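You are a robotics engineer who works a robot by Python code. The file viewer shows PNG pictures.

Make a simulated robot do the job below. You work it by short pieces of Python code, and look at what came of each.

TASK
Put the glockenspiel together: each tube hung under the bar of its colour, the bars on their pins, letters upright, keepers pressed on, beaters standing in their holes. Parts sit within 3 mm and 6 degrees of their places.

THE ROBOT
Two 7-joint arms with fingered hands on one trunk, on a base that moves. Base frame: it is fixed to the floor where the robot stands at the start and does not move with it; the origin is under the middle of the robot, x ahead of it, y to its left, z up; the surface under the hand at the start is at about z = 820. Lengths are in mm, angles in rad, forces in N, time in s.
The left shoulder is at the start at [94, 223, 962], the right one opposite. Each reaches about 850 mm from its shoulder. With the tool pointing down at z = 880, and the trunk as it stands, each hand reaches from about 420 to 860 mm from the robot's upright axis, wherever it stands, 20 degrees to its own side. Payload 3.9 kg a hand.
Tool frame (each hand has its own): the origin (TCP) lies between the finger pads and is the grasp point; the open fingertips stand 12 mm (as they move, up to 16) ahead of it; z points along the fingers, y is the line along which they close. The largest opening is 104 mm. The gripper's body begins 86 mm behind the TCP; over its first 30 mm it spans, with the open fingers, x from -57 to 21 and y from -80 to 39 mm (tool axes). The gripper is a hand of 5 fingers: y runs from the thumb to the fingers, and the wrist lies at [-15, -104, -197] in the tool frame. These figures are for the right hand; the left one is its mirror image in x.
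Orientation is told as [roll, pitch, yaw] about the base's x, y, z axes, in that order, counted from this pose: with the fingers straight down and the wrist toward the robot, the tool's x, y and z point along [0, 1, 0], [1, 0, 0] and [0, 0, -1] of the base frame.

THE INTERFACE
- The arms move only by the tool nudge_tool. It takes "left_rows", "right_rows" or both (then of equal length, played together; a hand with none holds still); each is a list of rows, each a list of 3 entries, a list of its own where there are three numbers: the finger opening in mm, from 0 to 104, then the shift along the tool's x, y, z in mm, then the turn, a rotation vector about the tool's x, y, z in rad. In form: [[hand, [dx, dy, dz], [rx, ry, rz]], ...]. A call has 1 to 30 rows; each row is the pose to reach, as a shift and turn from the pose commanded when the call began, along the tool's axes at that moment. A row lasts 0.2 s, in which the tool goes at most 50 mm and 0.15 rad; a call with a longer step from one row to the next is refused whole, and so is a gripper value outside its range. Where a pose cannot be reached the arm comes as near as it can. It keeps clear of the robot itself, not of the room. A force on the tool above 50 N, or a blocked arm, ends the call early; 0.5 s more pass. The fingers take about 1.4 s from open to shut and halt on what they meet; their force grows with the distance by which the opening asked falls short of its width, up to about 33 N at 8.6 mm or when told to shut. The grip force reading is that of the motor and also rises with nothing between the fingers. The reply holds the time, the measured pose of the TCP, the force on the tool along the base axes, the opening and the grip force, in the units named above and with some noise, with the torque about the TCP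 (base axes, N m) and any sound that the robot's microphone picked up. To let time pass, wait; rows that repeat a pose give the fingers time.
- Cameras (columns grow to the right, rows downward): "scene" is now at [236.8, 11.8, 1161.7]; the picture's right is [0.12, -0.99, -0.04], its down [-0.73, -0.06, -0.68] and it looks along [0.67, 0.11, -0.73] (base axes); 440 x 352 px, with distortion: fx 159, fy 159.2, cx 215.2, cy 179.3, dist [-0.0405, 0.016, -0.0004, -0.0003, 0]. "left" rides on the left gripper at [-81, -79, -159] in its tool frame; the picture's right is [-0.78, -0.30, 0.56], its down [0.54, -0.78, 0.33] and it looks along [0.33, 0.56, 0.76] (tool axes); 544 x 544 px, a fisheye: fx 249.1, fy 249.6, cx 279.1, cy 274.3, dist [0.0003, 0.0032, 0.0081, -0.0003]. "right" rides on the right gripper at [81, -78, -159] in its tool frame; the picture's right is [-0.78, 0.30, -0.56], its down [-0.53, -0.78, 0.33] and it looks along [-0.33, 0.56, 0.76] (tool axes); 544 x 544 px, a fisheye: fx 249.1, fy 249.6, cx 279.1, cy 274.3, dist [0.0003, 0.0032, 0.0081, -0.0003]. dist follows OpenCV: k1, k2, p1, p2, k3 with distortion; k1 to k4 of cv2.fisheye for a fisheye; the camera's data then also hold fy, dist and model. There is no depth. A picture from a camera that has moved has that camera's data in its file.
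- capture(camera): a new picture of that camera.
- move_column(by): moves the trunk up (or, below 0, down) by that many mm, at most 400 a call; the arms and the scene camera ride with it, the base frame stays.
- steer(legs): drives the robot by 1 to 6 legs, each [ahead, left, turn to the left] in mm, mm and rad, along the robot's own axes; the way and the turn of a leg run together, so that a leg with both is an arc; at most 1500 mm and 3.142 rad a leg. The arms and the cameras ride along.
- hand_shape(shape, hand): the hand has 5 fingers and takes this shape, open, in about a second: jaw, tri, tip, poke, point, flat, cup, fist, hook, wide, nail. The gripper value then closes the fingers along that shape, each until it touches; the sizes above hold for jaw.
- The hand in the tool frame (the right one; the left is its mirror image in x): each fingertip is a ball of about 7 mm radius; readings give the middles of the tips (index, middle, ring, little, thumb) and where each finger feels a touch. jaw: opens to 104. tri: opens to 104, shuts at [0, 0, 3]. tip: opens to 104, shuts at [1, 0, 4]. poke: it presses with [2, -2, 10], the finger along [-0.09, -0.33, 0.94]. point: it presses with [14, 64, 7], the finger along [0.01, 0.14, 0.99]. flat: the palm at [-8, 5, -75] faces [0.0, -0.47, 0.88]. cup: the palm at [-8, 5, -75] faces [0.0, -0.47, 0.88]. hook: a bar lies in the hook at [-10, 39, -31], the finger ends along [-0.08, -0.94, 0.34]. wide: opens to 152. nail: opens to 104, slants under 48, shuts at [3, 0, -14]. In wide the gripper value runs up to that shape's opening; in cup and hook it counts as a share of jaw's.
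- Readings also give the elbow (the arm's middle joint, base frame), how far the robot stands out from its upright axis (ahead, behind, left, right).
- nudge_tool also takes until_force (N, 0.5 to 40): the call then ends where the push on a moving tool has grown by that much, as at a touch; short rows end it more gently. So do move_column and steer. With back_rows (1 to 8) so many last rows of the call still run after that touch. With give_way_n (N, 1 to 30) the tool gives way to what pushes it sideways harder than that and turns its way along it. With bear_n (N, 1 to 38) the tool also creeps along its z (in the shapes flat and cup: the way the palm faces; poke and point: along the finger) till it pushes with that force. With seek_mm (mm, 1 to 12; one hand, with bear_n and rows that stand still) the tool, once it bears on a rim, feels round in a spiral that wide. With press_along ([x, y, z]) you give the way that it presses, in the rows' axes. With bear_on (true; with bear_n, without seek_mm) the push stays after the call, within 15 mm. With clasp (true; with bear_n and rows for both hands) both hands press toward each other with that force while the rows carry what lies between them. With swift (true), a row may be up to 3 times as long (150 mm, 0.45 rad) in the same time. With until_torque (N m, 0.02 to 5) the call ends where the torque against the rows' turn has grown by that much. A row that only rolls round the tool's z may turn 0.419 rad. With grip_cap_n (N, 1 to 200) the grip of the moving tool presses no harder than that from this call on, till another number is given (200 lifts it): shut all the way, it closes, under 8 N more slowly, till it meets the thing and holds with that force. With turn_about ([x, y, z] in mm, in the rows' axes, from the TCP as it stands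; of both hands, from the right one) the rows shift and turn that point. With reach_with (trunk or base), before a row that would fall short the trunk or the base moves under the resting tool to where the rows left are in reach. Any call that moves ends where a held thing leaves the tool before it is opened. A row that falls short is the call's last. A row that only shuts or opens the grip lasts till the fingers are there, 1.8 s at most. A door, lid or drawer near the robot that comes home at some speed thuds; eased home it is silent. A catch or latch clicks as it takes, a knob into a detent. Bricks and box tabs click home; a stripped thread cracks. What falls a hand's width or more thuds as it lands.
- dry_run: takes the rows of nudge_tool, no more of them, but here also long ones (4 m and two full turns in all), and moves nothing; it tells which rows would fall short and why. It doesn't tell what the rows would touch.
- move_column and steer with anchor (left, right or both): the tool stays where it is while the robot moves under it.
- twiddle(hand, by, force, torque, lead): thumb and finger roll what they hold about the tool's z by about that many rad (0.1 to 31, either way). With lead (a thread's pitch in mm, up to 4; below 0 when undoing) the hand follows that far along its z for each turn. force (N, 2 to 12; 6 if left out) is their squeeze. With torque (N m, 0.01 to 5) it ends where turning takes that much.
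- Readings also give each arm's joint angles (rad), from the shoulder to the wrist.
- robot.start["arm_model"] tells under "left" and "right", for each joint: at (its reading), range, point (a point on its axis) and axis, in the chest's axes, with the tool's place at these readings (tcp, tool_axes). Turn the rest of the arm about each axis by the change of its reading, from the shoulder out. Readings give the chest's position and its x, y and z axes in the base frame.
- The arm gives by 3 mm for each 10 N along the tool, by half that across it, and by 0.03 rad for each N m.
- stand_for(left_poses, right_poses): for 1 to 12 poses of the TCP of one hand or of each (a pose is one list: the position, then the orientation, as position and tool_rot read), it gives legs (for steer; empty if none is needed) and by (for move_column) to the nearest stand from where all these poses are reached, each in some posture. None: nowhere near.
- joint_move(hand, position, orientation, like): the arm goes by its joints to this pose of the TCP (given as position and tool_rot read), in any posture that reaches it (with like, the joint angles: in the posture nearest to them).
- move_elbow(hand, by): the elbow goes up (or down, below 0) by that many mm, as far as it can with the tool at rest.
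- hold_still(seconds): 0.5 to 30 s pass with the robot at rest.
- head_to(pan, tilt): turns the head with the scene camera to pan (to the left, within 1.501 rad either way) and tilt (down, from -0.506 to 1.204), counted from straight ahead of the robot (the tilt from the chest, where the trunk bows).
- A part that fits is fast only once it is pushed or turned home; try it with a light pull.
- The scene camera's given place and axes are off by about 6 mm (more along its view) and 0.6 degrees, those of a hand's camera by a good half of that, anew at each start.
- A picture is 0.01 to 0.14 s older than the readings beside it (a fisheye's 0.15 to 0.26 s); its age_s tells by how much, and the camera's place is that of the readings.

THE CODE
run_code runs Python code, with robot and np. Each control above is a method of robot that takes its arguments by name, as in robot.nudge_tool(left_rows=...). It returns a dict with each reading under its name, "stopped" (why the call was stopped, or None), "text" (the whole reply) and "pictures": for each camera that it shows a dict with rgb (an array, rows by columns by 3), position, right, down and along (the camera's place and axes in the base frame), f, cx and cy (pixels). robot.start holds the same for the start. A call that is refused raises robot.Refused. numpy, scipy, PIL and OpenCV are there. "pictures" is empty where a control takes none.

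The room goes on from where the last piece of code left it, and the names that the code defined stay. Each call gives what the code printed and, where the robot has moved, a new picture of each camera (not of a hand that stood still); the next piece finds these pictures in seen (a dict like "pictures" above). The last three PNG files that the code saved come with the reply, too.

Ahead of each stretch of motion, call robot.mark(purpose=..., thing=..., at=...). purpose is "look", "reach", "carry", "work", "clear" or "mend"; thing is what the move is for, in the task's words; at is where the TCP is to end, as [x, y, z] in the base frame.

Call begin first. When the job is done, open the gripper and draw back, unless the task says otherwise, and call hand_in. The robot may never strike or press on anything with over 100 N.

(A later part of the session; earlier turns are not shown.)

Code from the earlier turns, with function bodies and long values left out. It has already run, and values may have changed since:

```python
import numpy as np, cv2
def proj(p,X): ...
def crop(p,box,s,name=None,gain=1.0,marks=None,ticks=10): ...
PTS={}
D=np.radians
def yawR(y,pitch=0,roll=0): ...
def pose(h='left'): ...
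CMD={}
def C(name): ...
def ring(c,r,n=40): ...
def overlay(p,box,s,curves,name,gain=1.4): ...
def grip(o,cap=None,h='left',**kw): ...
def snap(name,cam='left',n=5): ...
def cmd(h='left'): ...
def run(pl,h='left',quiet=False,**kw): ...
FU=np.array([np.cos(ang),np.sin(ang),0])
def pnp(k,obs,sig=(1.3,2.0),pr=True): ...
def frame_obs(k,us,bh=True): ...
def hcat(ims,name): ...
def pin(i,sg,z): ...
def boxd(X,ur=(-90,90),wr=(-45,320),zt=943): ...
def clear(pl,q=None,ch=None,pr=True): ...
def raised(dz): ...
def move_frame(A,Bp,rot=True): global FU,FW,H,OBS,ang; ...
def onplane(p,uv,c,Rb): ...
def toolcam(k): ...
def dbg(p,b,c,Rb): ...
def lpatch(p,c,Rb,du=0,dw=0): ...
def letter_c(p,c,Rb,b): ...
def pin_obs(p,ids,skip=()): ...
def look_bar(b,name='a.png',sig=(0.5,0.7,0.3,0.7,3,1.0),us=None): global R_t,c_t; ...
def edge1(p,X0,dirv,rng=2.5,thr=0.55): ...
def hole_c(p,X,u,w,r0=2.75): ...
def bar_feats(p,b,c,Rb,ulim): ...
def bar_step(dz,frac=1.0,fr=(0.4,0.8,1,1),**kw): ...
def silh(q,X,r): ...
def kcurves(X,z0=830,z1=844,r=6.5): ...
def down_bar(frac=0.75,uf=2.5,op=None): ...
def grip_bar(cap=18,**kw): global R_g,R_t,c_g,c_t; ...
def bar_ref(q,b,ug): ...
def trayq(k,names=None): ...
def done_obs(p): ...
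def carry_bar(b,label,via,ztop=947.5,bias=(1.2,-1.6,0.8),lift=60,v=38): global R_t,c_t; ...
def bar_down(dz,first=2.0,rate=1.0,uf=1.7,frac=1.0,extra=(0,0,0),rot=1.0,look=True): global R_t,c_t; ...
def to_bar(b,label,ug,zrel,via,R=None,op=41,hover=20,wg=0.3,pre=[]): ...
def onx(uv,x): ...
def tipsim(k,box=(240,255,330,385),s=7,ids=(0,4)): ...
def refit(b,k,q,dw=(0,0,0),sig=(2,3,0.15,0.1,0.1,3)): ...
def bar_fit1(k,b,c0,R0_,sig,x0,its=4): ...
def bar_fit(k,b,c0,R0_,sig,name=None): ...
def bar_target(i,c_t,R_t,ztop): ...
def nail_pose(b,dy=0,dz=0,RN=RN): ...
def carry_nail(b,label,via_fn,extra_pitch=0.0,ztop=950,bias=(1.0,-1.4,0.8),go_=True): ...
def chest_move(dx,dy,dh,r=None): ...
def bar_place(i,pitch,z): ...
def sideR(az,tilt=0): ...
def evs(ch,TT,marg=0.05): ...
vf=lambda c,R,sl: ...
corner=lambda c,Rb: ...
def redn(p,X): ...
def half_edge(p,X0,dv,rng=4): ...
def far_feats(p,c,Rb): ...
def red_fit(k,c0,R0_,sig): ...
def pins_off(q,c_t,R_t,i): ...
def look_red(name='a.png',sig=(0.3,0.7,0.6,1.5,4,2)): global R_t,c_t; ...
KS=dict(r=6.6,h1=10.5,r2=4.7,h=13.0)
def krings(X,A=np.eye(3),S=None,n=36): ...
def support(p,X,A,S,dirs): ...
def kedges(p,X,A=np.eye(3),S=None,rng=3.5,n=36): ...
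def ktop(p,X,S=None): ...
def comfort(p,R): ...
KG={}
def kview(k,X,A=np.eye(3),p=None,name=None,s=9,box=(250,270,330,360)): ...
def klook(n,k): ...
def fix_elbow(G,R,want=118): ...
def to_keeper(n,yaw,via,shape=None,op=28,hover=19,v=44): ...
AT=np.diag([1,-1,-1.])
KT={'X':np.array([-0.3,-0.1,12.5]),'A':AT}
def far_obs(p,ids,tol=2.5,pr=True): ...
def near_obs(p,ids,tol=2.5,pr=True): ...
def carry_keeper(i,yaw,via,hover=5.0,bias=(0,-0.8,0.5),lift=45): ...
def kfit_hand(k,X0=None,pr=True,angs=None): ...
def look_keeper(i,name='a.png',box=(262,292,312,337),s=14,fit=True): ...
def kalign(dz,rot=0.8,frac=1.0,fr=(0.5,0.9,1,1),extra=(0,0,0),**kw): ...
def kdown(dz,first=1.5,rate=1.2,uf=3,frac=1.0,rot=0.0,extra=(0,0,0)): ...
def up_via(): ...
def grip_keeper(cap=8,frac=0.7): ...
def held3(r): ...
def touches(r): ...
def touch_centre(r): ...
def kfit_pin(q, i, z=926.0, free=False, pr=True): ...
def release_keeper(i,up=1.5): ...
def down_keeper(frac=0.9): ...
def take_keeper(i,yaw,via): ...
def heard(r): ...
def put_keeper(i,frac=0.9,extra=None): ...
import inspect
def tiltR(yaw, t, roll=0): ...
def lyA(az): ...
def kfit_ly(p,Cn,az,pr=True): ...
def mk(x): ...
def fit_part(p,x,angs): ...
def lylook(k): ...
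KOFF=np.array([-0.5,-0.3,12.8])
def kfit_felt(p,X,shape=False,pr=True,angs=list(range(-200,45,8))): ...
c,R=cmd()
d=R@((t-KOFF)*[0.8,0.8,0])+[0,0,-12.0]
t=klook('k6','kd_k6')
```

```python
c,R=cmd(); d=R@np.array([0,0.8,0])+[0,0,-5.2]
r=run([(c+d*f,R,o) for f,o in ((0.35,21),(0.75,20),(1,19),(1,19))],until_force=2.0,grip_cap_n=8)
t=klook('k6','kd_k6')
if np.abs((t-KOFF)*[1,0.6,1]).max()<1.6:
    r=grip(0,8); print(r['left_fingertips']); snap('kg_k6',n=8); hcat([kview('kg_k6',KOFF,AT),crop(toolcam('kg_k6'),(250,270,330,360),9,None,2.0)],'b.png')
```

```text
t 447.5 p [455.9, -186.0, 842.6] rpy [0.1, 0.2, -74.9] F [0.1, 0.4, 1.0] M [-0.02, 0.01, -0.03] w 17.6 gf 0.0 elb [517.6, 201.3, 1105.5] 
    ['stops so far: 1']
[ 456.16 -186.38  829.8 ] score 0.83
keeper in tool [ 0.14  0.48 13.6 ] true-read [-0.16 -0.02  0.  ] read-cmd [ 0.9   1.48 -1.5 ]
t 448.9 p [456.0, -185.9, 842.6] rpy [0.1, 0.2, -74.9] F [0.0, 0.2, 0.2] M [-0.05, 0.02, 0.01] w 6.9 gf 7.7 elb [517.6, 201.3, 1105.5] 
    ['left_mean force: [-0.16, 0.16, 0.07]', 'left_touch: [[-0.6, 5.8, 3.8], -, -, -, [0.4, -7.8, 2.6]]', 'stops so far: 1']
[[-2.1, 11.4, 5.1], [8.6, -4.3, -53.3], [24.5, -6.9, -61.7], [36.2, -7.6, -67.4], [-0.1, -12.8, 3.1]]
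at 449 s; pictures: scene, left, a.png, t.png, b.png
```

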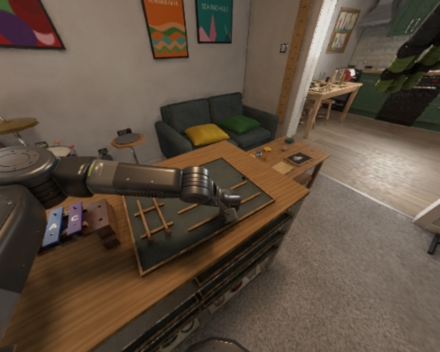

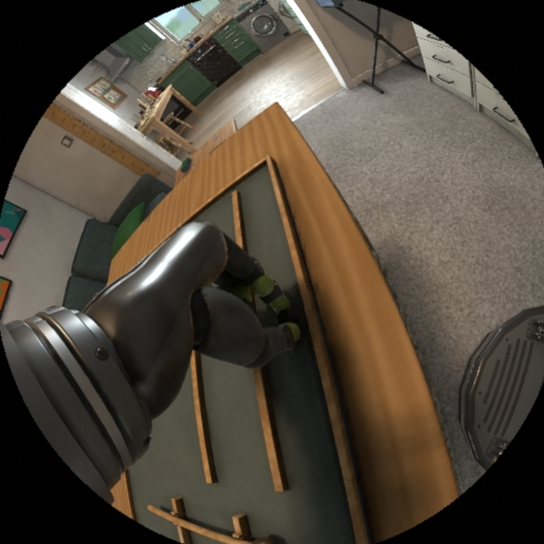

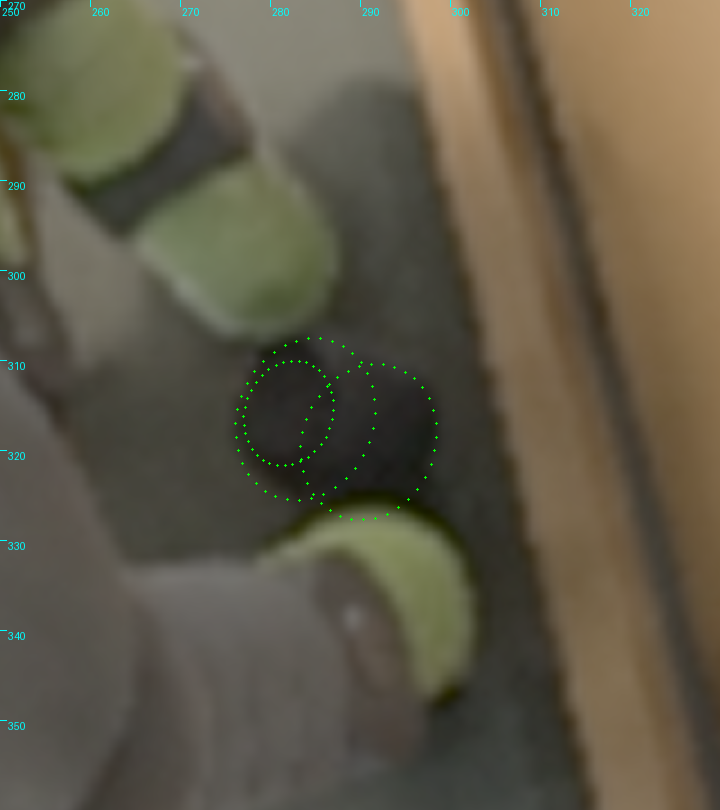

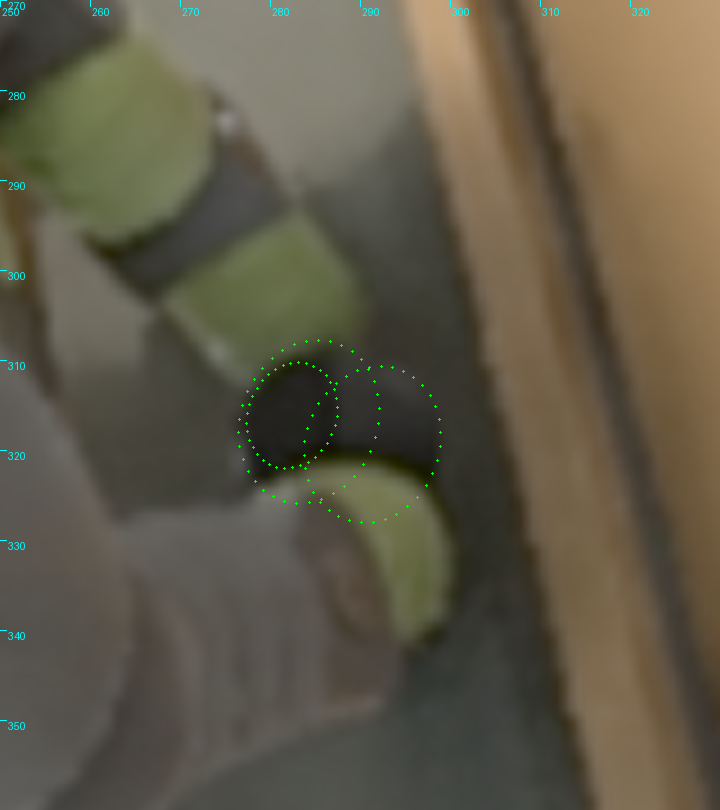

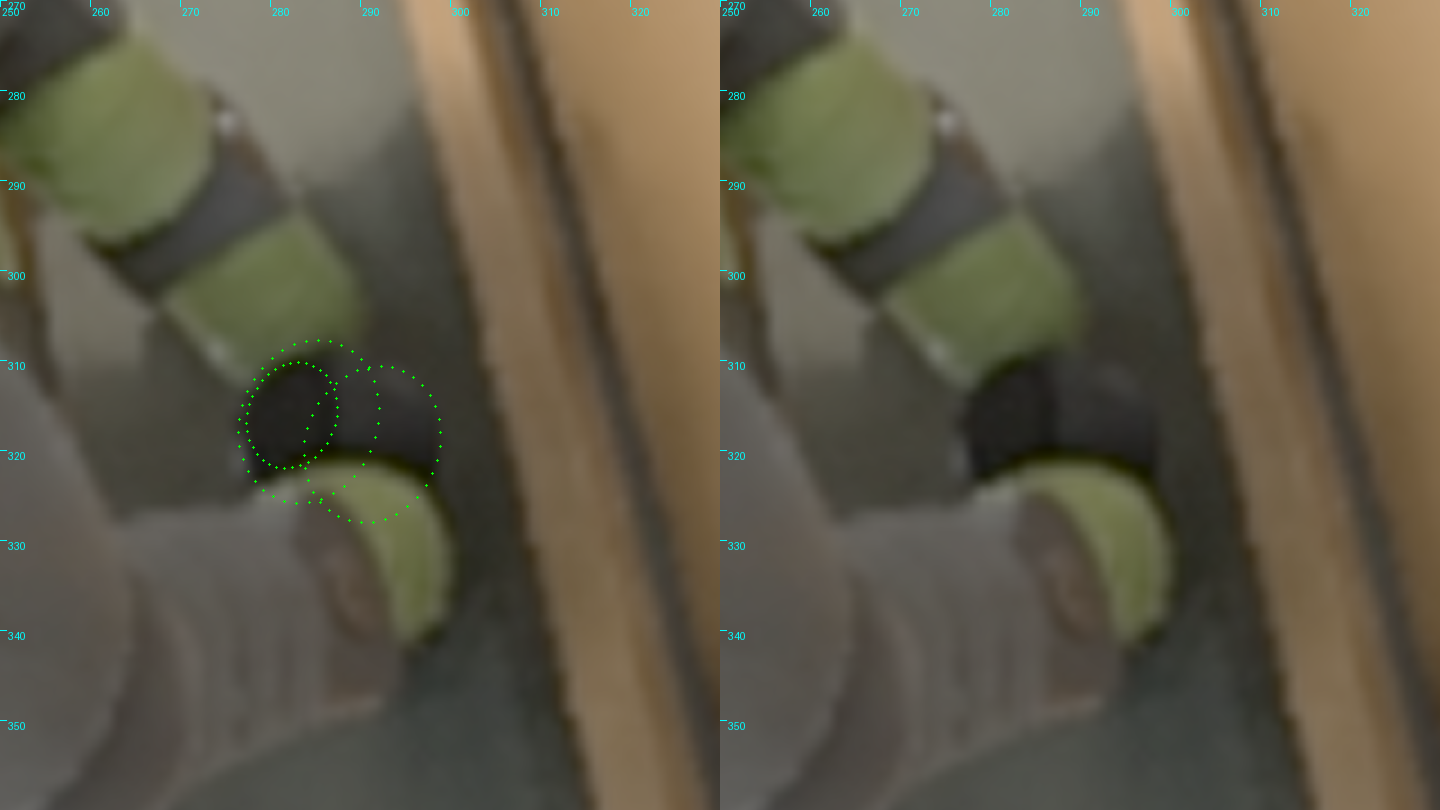

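```python
KT.update(X=np.array([-0.4,-0.7,13.3]),A=AT,z=13.3); KT['X0']=KT['X'].copy()
CMD['left']=(pose()[0],cmd()[1])
q=carry_keeper(4,-38,[(np.array([570,100,975.]),yawR(-50),0)],hover=4.0,bias=(0.0,-0.3,0))
```

```text
18
elbow clearance (133, array([ 325.,  526., 1015.]), array([626., 290., 938.])) min z 1015 ik err 0.0 end q [2.35, 1.81, -1.79, 1.93, 1.56, -1.33, 0.02] [ 325.  526. 1015.]
dry: every row is in reach
left fingertips at the last pose, as now bent (base frame): [[632.0, 280.0, 934.0], [627.0, 297.0, 993.0], [634.0, 312.0, 1000.0], [641.0, 321.0, 1006.0], [614.0, 296.0, 936.0]]
t 453.4 p [624.7, 288.3, 955.5] rpy [0.2, 0.2, -37.9] F [-1.2, -0.5, -0.2] M [0.03, -0.04, 0.01] w 6.1 gf 7.8 elb [329.9, 526.0, 1021.5] 
    ['left_touch: [[-1.8, 6.6, 4.1], -, -, -, [-1.9, -6.4, 3.8]]', 'stops so far: 1']
[[-2.1, 11.4, 5.1], [8.5, -1.8, -57.7], [25.5, -3.5, -65.2], [36.6, -5.1, -70.7], [-2.3, -12.2, 4.1]]
pnp o_k 6 rms 0.32 true-read [ 0.38  0.92 -0.29]
keeper foot [-0.72  0.06 13.29] tilt [-1.6  -1.19] n 22 23 cost 13.6
pin-foot [ 0.04  1.36 -4.92] lean [-0.53  1.79] true-cmd [-0.54 -0.38  0.91]
at 453 s; pictures: scene, left, a.png
```

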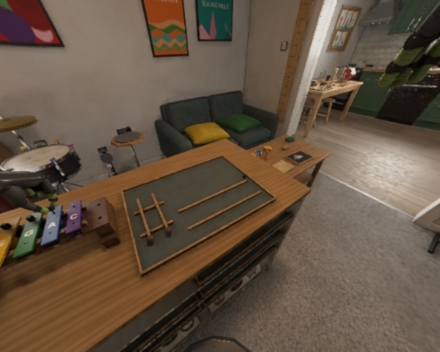

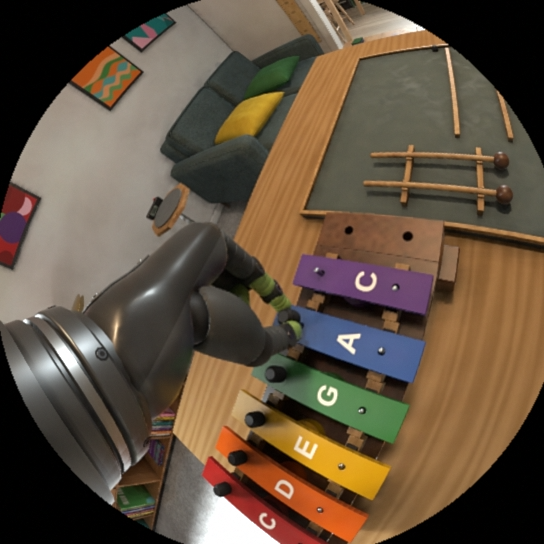

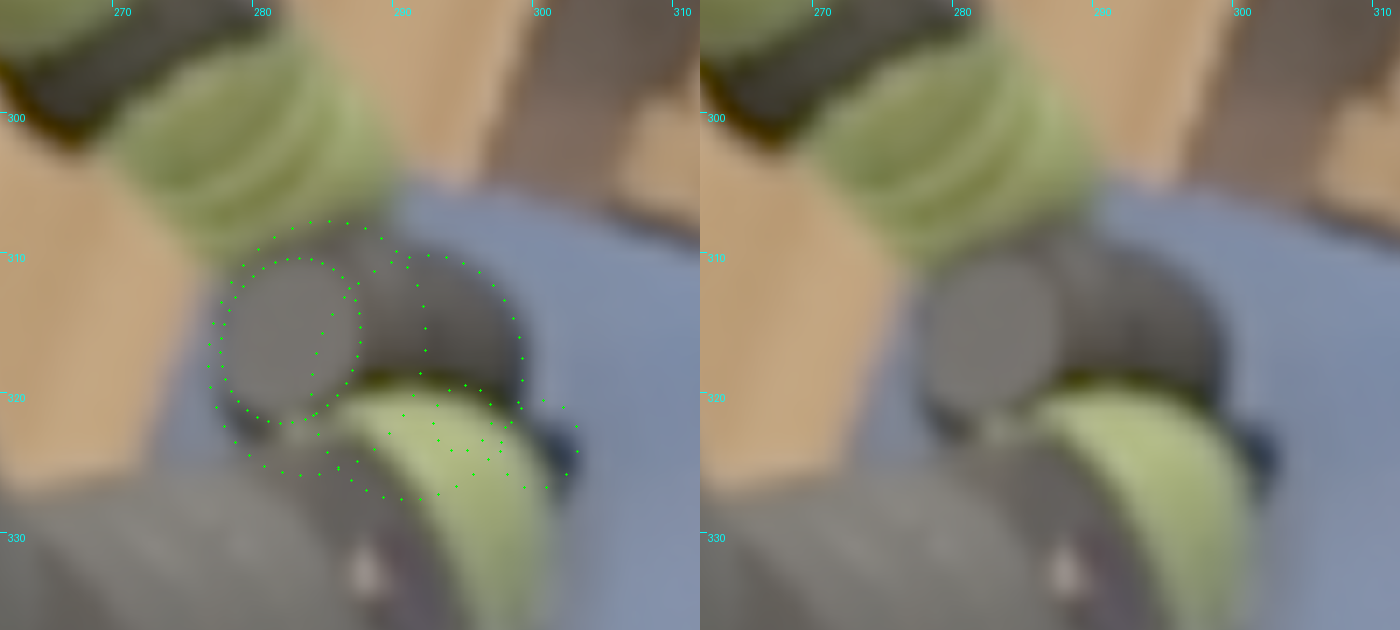

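```python
r=kalign(3.4,rot=0,frac=1.0,extra=(-0.2,0.2,0),fr=(0.45,0.85,1,1,1),until_force=1.5); q=look_keeper(4)
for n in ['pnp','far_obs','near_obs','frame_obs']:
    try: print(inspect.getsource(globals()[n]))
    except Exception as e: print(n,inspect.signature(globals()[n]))
cur=[ring(pin(j,1,941)+0.3*FU,4.55,16) for j in range(4)]+[ring(pin(5,1,935.3)+0.3*FU,2,12),ring(pin(5,1,926)+0.3*FU,2.75,12),ring(PTS['bh1'],4.5,16),ring(PTS['bh2'],4.5,16)]
ims=[]
for X in [pin(3,1,936),pin(2,1,936),pin(5,1,932),PTS['bh1'],PTS['bh2']]:
    u=proj(q,X).round().astype(int); ims.append(overlay(q,(u[0]-13,u[1]-13,u[0]+13,u[1]+13),12,cur,'t.png',2.0))
hcat(ims,'b.png')
```

```text
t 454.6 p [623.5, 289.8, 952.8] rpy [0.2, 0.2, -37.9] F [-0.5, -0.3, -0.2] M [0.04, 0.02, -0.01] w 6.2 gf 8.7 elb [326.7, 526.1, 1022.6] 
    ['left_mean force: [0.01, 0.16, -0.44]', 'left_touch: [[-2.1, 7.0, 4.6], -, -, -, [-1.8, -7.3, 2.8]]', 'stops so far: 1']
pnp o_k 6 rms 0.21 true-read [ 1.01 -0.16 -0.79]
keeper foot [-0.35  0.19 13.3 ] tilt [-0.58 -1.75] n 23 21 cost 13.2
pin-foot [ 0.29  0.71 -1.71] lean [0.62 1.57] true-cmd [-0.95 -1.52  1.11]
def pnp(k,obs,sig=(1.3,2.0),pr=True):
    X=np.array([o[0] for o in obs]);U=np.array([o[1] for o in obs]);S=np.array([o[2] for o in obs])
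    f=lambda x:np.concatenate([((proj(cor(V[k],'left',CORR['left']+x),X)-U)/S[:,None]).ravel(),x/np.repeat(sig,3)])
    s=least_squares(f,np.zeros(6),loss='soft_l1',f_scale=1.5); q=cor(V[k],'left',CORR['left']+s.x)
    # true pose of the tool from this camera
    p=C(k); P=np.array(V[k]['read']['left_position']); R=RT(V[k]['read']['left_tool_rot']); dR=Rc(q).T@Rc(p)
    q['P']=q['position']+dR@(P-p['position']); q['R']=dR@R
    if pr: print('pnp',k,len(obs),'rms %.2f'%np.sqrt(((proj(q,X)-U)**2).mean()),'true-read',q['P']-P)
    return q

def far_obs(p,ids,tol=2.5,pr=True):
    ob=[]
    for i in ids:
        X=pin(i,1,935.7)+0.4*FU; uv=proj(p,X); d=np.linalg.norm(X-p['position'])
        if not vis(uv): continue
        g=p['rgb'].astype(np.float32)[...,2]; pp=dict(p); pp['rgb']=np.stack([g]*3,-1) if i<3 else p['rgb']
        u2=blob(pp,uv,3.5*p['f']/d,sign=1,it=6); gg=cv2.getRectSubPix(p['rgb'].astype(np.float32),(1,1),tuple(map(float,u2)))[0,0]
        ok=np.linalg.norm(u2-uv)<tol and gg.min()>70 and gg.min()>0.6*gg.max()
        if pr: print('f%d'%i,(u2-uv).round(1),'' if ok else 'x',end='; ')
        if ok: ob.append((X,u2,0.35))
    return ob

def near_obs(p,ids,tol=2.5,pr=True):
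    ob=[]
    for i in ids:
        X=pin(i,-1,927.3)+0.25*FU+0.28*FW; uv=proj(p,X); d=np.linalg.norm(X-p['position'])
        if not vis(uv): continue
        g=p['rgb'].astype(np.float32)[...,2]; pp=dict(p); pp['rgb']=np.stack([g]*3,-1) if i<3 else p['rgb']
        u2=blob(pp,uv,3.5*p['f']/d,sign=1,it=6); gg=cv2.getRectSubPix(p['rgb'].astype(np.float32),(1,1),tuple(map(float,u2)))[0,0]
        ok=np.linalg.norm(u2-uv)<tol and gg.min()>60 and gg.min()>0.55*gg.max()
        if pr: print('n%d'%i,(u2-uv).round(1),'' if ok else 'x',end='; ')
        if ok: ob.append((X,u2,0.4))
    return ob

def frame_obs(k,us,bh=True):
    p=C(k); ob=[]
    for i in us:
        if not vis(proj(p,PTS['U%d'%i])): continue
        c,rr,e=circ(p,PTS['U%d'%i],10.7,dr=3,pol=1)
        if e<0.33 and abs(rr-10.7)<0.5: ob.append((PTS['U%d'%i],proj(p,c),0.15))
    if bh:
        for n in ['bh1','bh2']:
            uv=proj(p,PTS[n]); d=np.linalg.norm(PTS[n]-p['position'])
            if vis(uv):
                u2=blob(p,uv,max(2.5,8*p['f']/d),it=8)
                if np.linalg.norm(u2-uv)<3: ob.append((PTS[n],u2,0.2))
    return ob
at 455 s; pictures: scene, a.png, t.png, b.png
```

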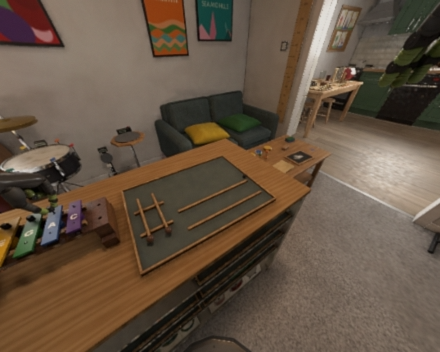

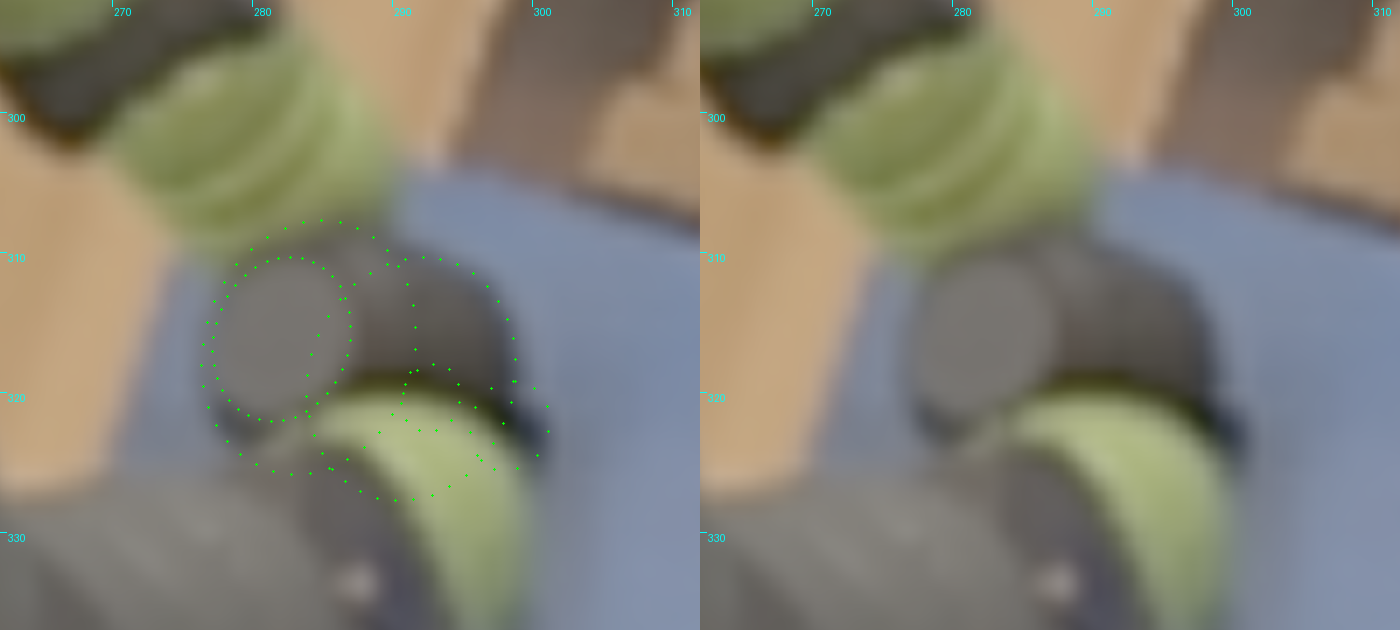

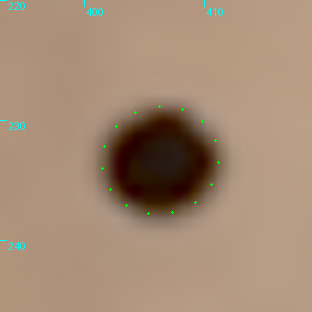

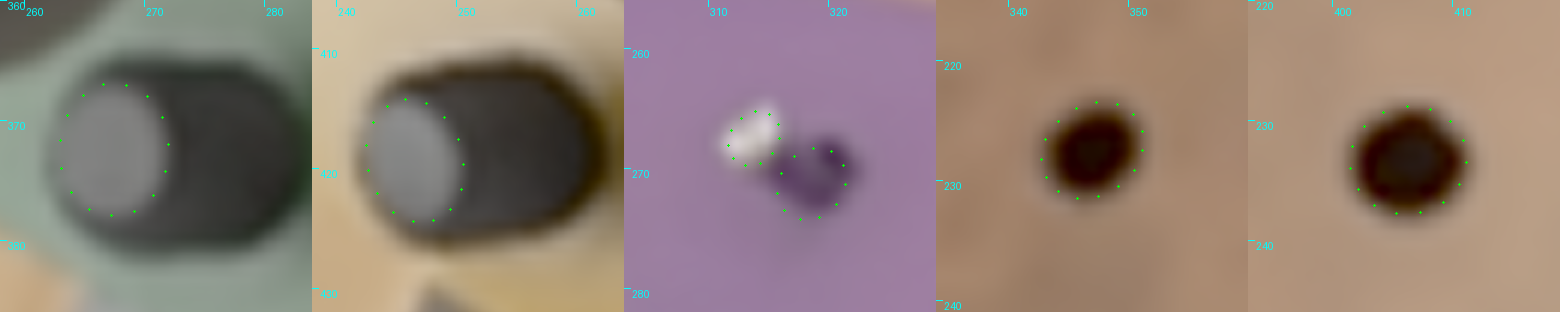

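```python
KG['snap']=False
q=put_keeper(4,frac=0.8,extra=np.array([-0.1,0,0])); print(KG['snap'])
```

```text
t 456.6 p [624.0, 289.5, 943.9] rpy [0.2, 0.2, -37.9] F [0.6, -0.4, 0.5] M [-0.01, 0.01, 0.0] w 6.7 gf 8.2 elb [327.3, 522.9, 1022.2] 
    ['left_touch: [[-1.9, 7.5, 4.6], -, -, -, [-2.0, -6.5, 2.3]]', 'stops so far: 1']
t 458.9 p [624.6, 289.0, 938.8] rpy [0.1, 0.1, -37.9] F [0.8, 0.5, 2.5] M [-0.01, -0.02, 0.02] w 7.1 gf 7.6 elb [322.3, 525.6, 1018.8] STOP: stopped in row 8 (left hand): the force on the tool changed by as much as was asked; the commanded pose now li
    ['left_touch: [[-2.0, 8.2, 5.0], -, -, -, [-2.5, -7.9, 3.1]]', 'stops so far: 1']
[[-2.1, 11.4, 5.1], [8.6, -3.3, -57.9], [25.5, -3.5, -65.2], [36.6, -5.1, -70.7], [-1.1, -13.6, 3.1]]
pnp o_k 6 rms 0.24 true-read [ 0.45  1.08 -0.13]
keeper foot [ 0.34  0.11 13.29] tilt [2.66 1.14] n 23 23 cost 11.1
pin-foot [-0.62 -0.28 11.62] lean [ 1.39 -2.5 ] true-cmd [-0.54 -1.64 -0.13]
False
at 459 s; pictures: scene, left, a.png
```

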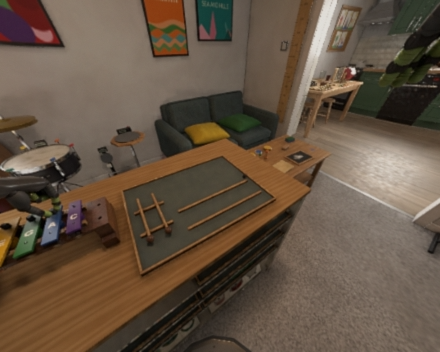

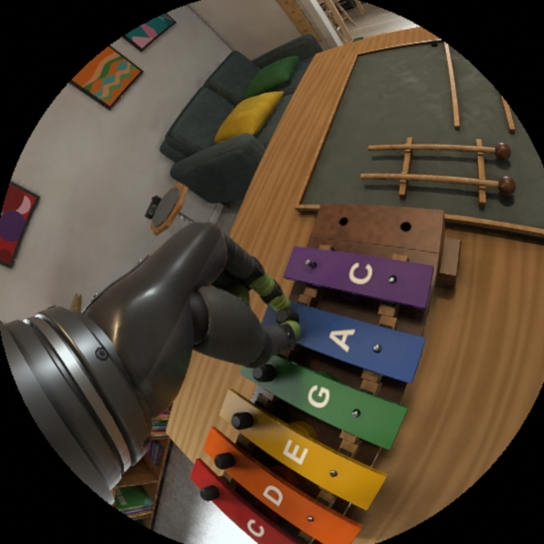

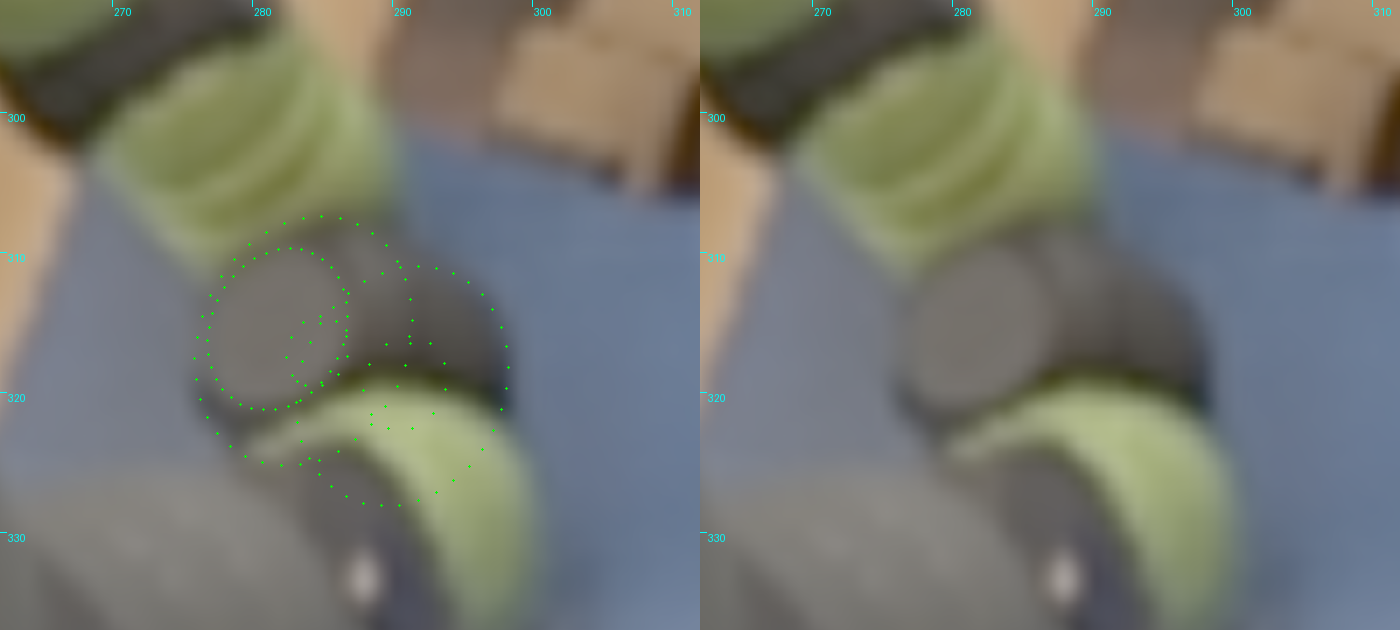

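```python
robot.mark(purpose='work',thing='keeper',at=(pose()[0]-[0,0,1]).round().tolist())
c,R=cmd(); r=run([(c-[0,0,z],R,0) for z in (1.5,2.8,4,5,5.8,6.3,6.3,6.3)],until_force=11,grip_cap_n=12); print(r['left_fingertips'],heard(r))
q=look_keeper(4); KG['snap']=bool(heard(r))
```

```text
t 460.8 p [624.5, 289.0, 937.7] rpy [0.2, -0.7, -37.9] F [2.8, 1.2, 11.3] M [-0.08, -0.11, 0.01] w 7.3 gf 12.2 elb [323.4, 530.2, 1022.4] 
    ['left_mean force: [2.38, 1.21, 11.81]', 'left_touch: [[-2.0, 8.5, 7.1], -, -, -, [-2.1, -7.7, 3.4]]', 'stops so far: 1']
[[-1.3, 9.9, 4.0], [8.6, -3.3, -57.9], [25.5, -3.5, -65.2], [36.6, -5.1, -70.7], [-1.3, -12.5, 3.4]] []
pnp o_k 6 rms 0.28 true-read [0.61 0.33 0.78]
keeper foot [ 1.33  0.21 13.3 ] tilt [0.02 1.25] n 23 20 cost 13.9
pin-foot [-1.54 -0.19 11.81] lean [-1.49 -0.72] true-cmd [-0.48 -2.4   5.98]
at 461 s; pictures: scene, a.png
```

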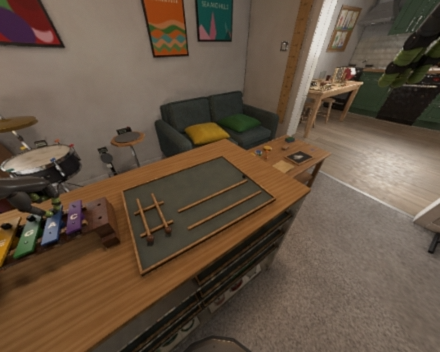

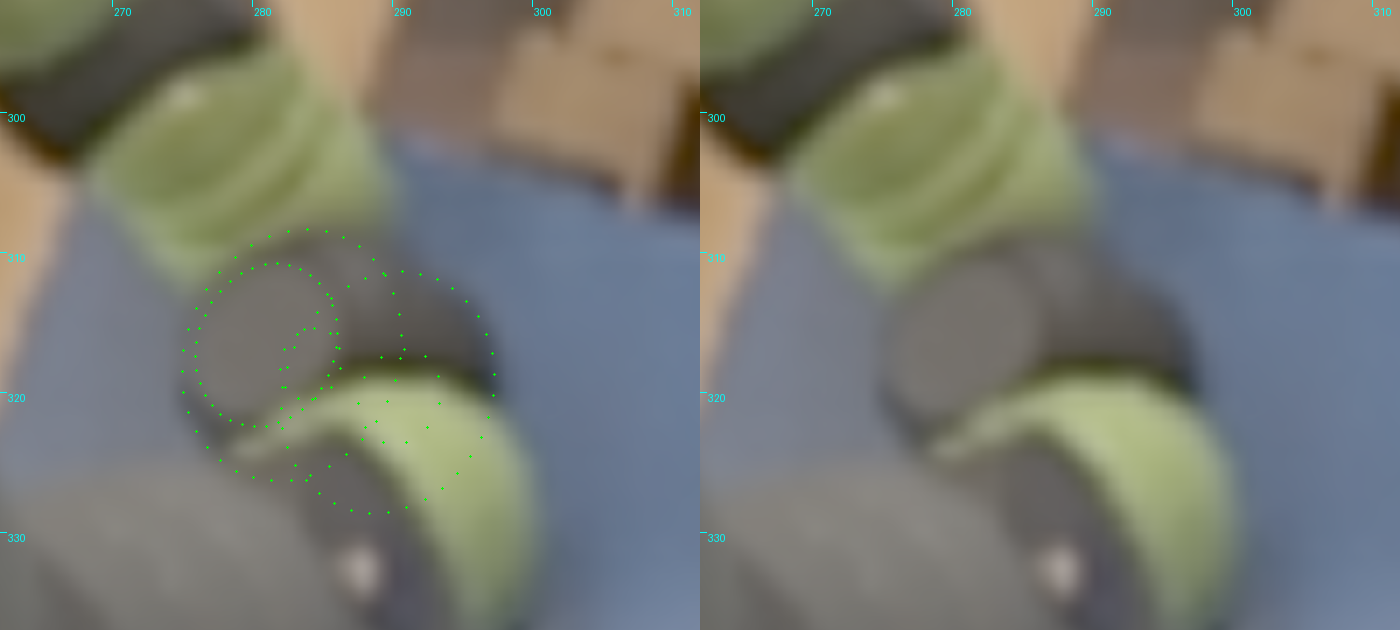

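```python
c,R=cmd(); r=run([(c+[0,0,z],R,0) for z in (2.5,5,6.3,6.3,6.3)]); z0=pose()[0][2]
c,R=cmd(); r=run([(c+[0,0,z],R,0) for z in (1,2,3,3.6,3.6,3.6)],until_force=2.5); print(r['left_fingertips'],heard(r),pose()[0][2]-z0)
q=look_keeper(4)
```

```text
t 461.8 p [625.7, 289.8, 939.1] rpy [-0.1, -0.2, -38.0] F [1.3, -2.0, 0.8] M [-0.06, -0.03, 0.01] w 7.4 gf 11.9 elb [324.4, 529.2, 1021.3] 
    ['left_mean force: [0.96, -1.89, 1.4]', 'left_touch: [[-0.7, 7.5, 4.8], -, -, -, [-1.5, -8.0, 2.1]]', 'stops so far: 1']
t 463.1 p [624.3, 289.0, 941.0] rpy [0.0, -0.1, -38.0] F [0.0, -1.7, 0.8] M [-0.06, 0.02, -0.02] w 7.1 gf 12.0 elb [321.4, 524.9, 1022.3] STOP: stopped in row 4 (left hand): the force on the tool changed by as much as was asked; the commanded pose now li
    ['left_touch: [[-0.2, 5.5, 4.2], -, -, -, [-1.2, -8.2, 2.0]]', 'stops so far: 1']
[[-1.3, 9.9, 4.0], [8.6, -3.3, -57.9], [25.5, -3.5, -65.2], [36.6, -5.1, -70.7], [-0.7, -11.8, 3.7]] [] 1.8999999999999773
pnp o_k 6 rms 0.22 true-read [ 0.98  1.36 -0.74]
keeper foot [ 1.05  0.32 13.28] tilt [ 2.43 -2.85] n 23 18 cost 12.7
pin-foot [-1.48 -0.96 10.02] lean [3.56 0.92] true-cmd [-0.3  -1.37 -0.74]
at 463 s; pictures: scene, a.png
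```

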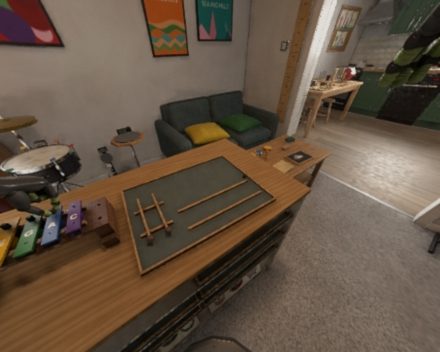

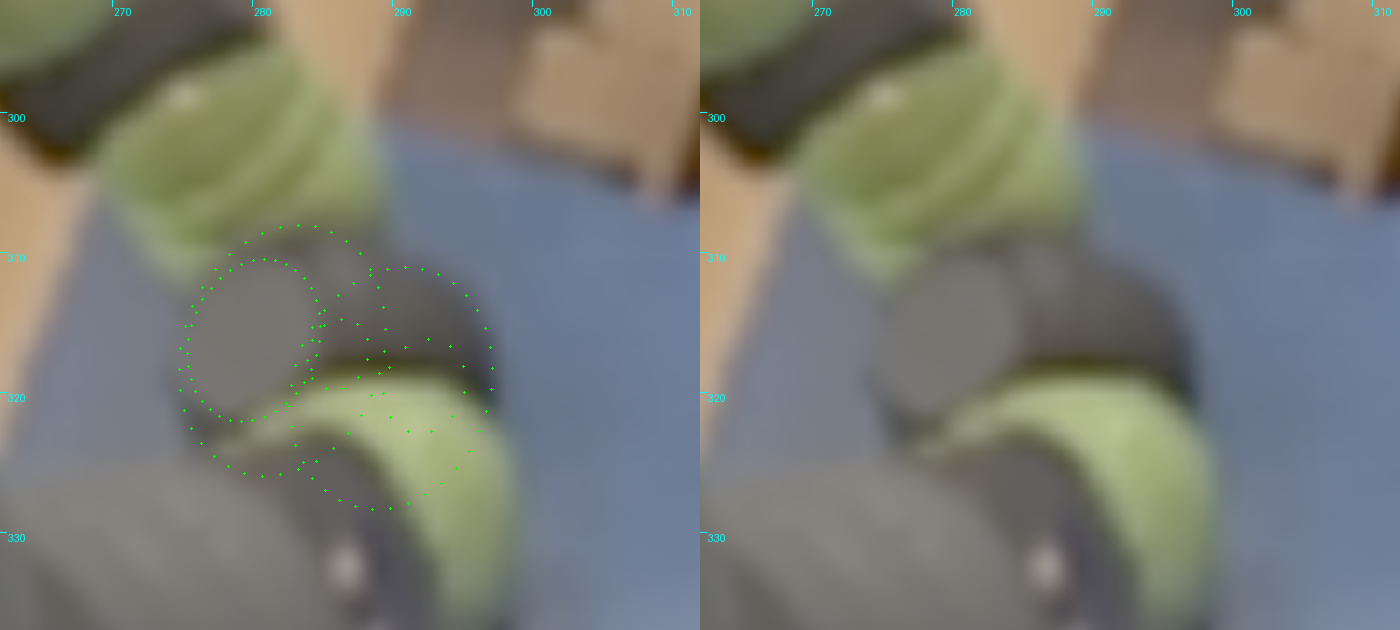

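```python
c,R=cmd(); e=q['P']-c; print(e)
T=pin(4,1,957.5)+0.3*FU-R@np.array([-1.4,5.8,0])-e*[1,1,0]
robot.mark(purpose='mend',thing='keeper',at=(T-[0,0,5]).round().tolist())
r=run([(c+[0,0,-0.8],R,16),(c+[0,0,-0.5],R,20),(c+[0,0,3],R,20),(c+[0,0,10],R,20),((c+T)/2*[1,1,0]+[0,0,957],R,14),(T+[0,0,1],R,5),(T,R,0),(T,R,0),(T,R,0),(T,R,0)],grip_cap_n=15); print(r['left_fingertips'])
def look_frame(k,free=(5,)):
    snap(k,n=8); p=C(k)
    q=pnp(k,far_obs(p,free,4,False)+near_obs(p,range(6),4,False)+frame_obs(k,[]),pr=False); return pnp(k,far_obs(q,free,1.6,False)+near_obs(q,range(6),1.6,False)+frame_obs(k,[]))
q=look_frame('o_k'); ft=np.array(r['left_fingertips']); Bi=q['P']+q['R']@ft[0]; print('index',Bi,'pin-index',pin(4,1,941)+0.3*FU-Bi)
a=overlay(q,(265,295,315,345),14,krings(pin(4,1,928)+0.3*FU)+[ring(Bi,0.3,4)],'a.png',2.0); hcat([a,crop(q,(265,295,315,345),14,None,2.0)],'a.png')
```

```text
[-0.3  -1.37 -0.74]
t 466.5 p [619.8, 293.9, 957.2] rpy [-0.1, -0.1, -38.0] F [0.1, 0.2, -0.1] M [0.0, 0.03, 0.0] w 0.2 gf 14.6 elb [322.4, 529.0, 1021.1] 
    ['left_mean force: [-0.35, 0.08, -0.06]', 'stops so far: 1']
[[-1.3, 3.0, 4.4], [8.3, -3.0, -51.8], [25.1, -7.1, -60.3], [36.0, -8.1, -66.9], [0.8, -5.6, 2.0]]
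pnp o_k 8 rms 0.18 true-read [ 0.09  1.2  -0.52]
index [621.46 292.23 952.28] pin-index [  3.26  -2.23 -11.28]
at 466 s; pictures: scene, left, a.png
```

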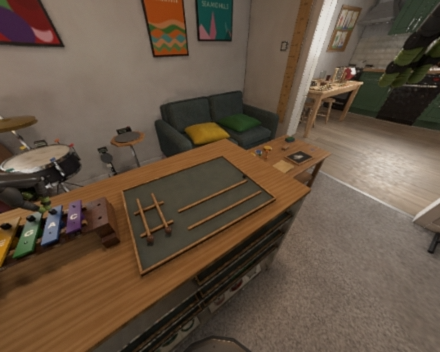

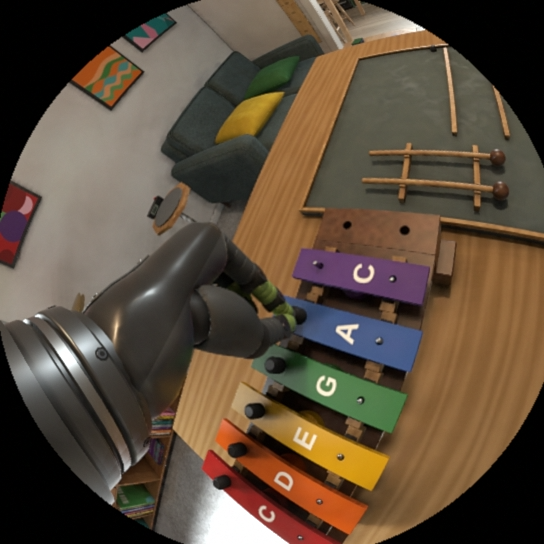

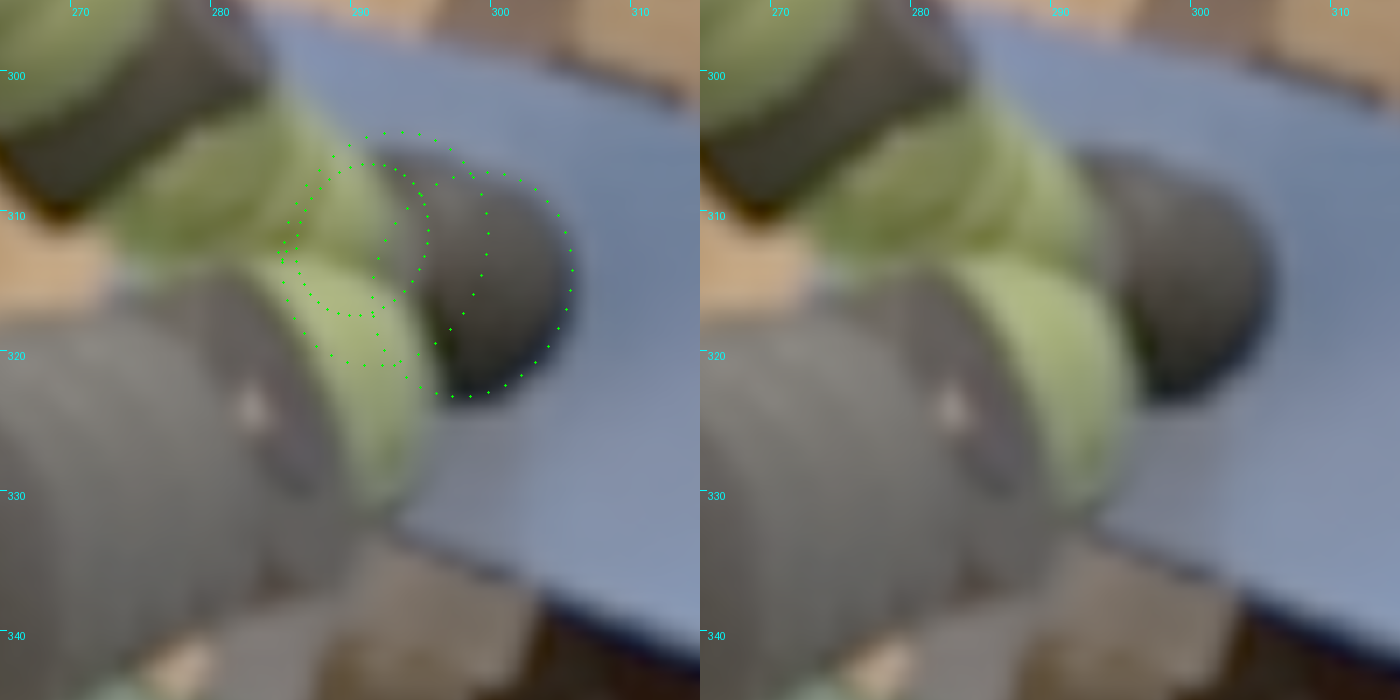

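```python
c,R=cmd(); d=np.array([2.7,-1.7,0])
robot.mark(purpose='work',thing='keeper',at=(pose()[0]+d-[0,0,5]).round().tolist())
r=run([(c+d*0.6-[0,0,0.4],R,0),(c+d-[0,0,1.2],R,0)]+[(c+d-[0,0,z],R,0) for z in (2.4,3.8,5.2,6.6,8,9.3,10.5,11.5,12.3,12.3)],until_force=13); print(r['left_fingertips'],heard(r))
q=look_frame('o_k'); ft=np.array(r['left_fingertips']); Bi=q['P']+q['R']@ft[0]; print('index',Bi,'pin-index',pin(4,1,941)+0.3*FU-Bi)
a=overlay(q,(265,295,315,345),14,krings(pin(4,1,928)+0.3*FU)+[ring(Bi,0.3,4)],'a.png',2.0); hcat([a,crop(q,(265,295,315,345),14,None,2.0)],'a.png')
```

```text
t 469.2 p [622.7, 292.0, 952.7] rpy [-0.1, -0.3, -37.9] F [-0.3, -1.5, 2.9] M [-0.05, 0.0, -0.02] w 0.2 gf 15.3 elb [327.2, 525.8, 1025.6] STOP: stopped in row 11 (left hand): the force on the tool changed by as much as was asked; the commanded pose now l
    ['heard: snap', 'stops so far: 1']
[[-1.3, 3.0, 4.4], [8.0, -2.0, -57.8], [25.0, -4.1, -64.9], [36.8, -5.7, -71.5], [1.7, -4.7, 2.6]] ['heard: snap']
pnp o_k 8 rms 0.19 true-read [0.36 0.84 0.3 ]
index [624.65 289.94 948.62] pin-index [ 0.07  0.06 -7.62]
at 469 s; pictures: scene, left, a.png
```

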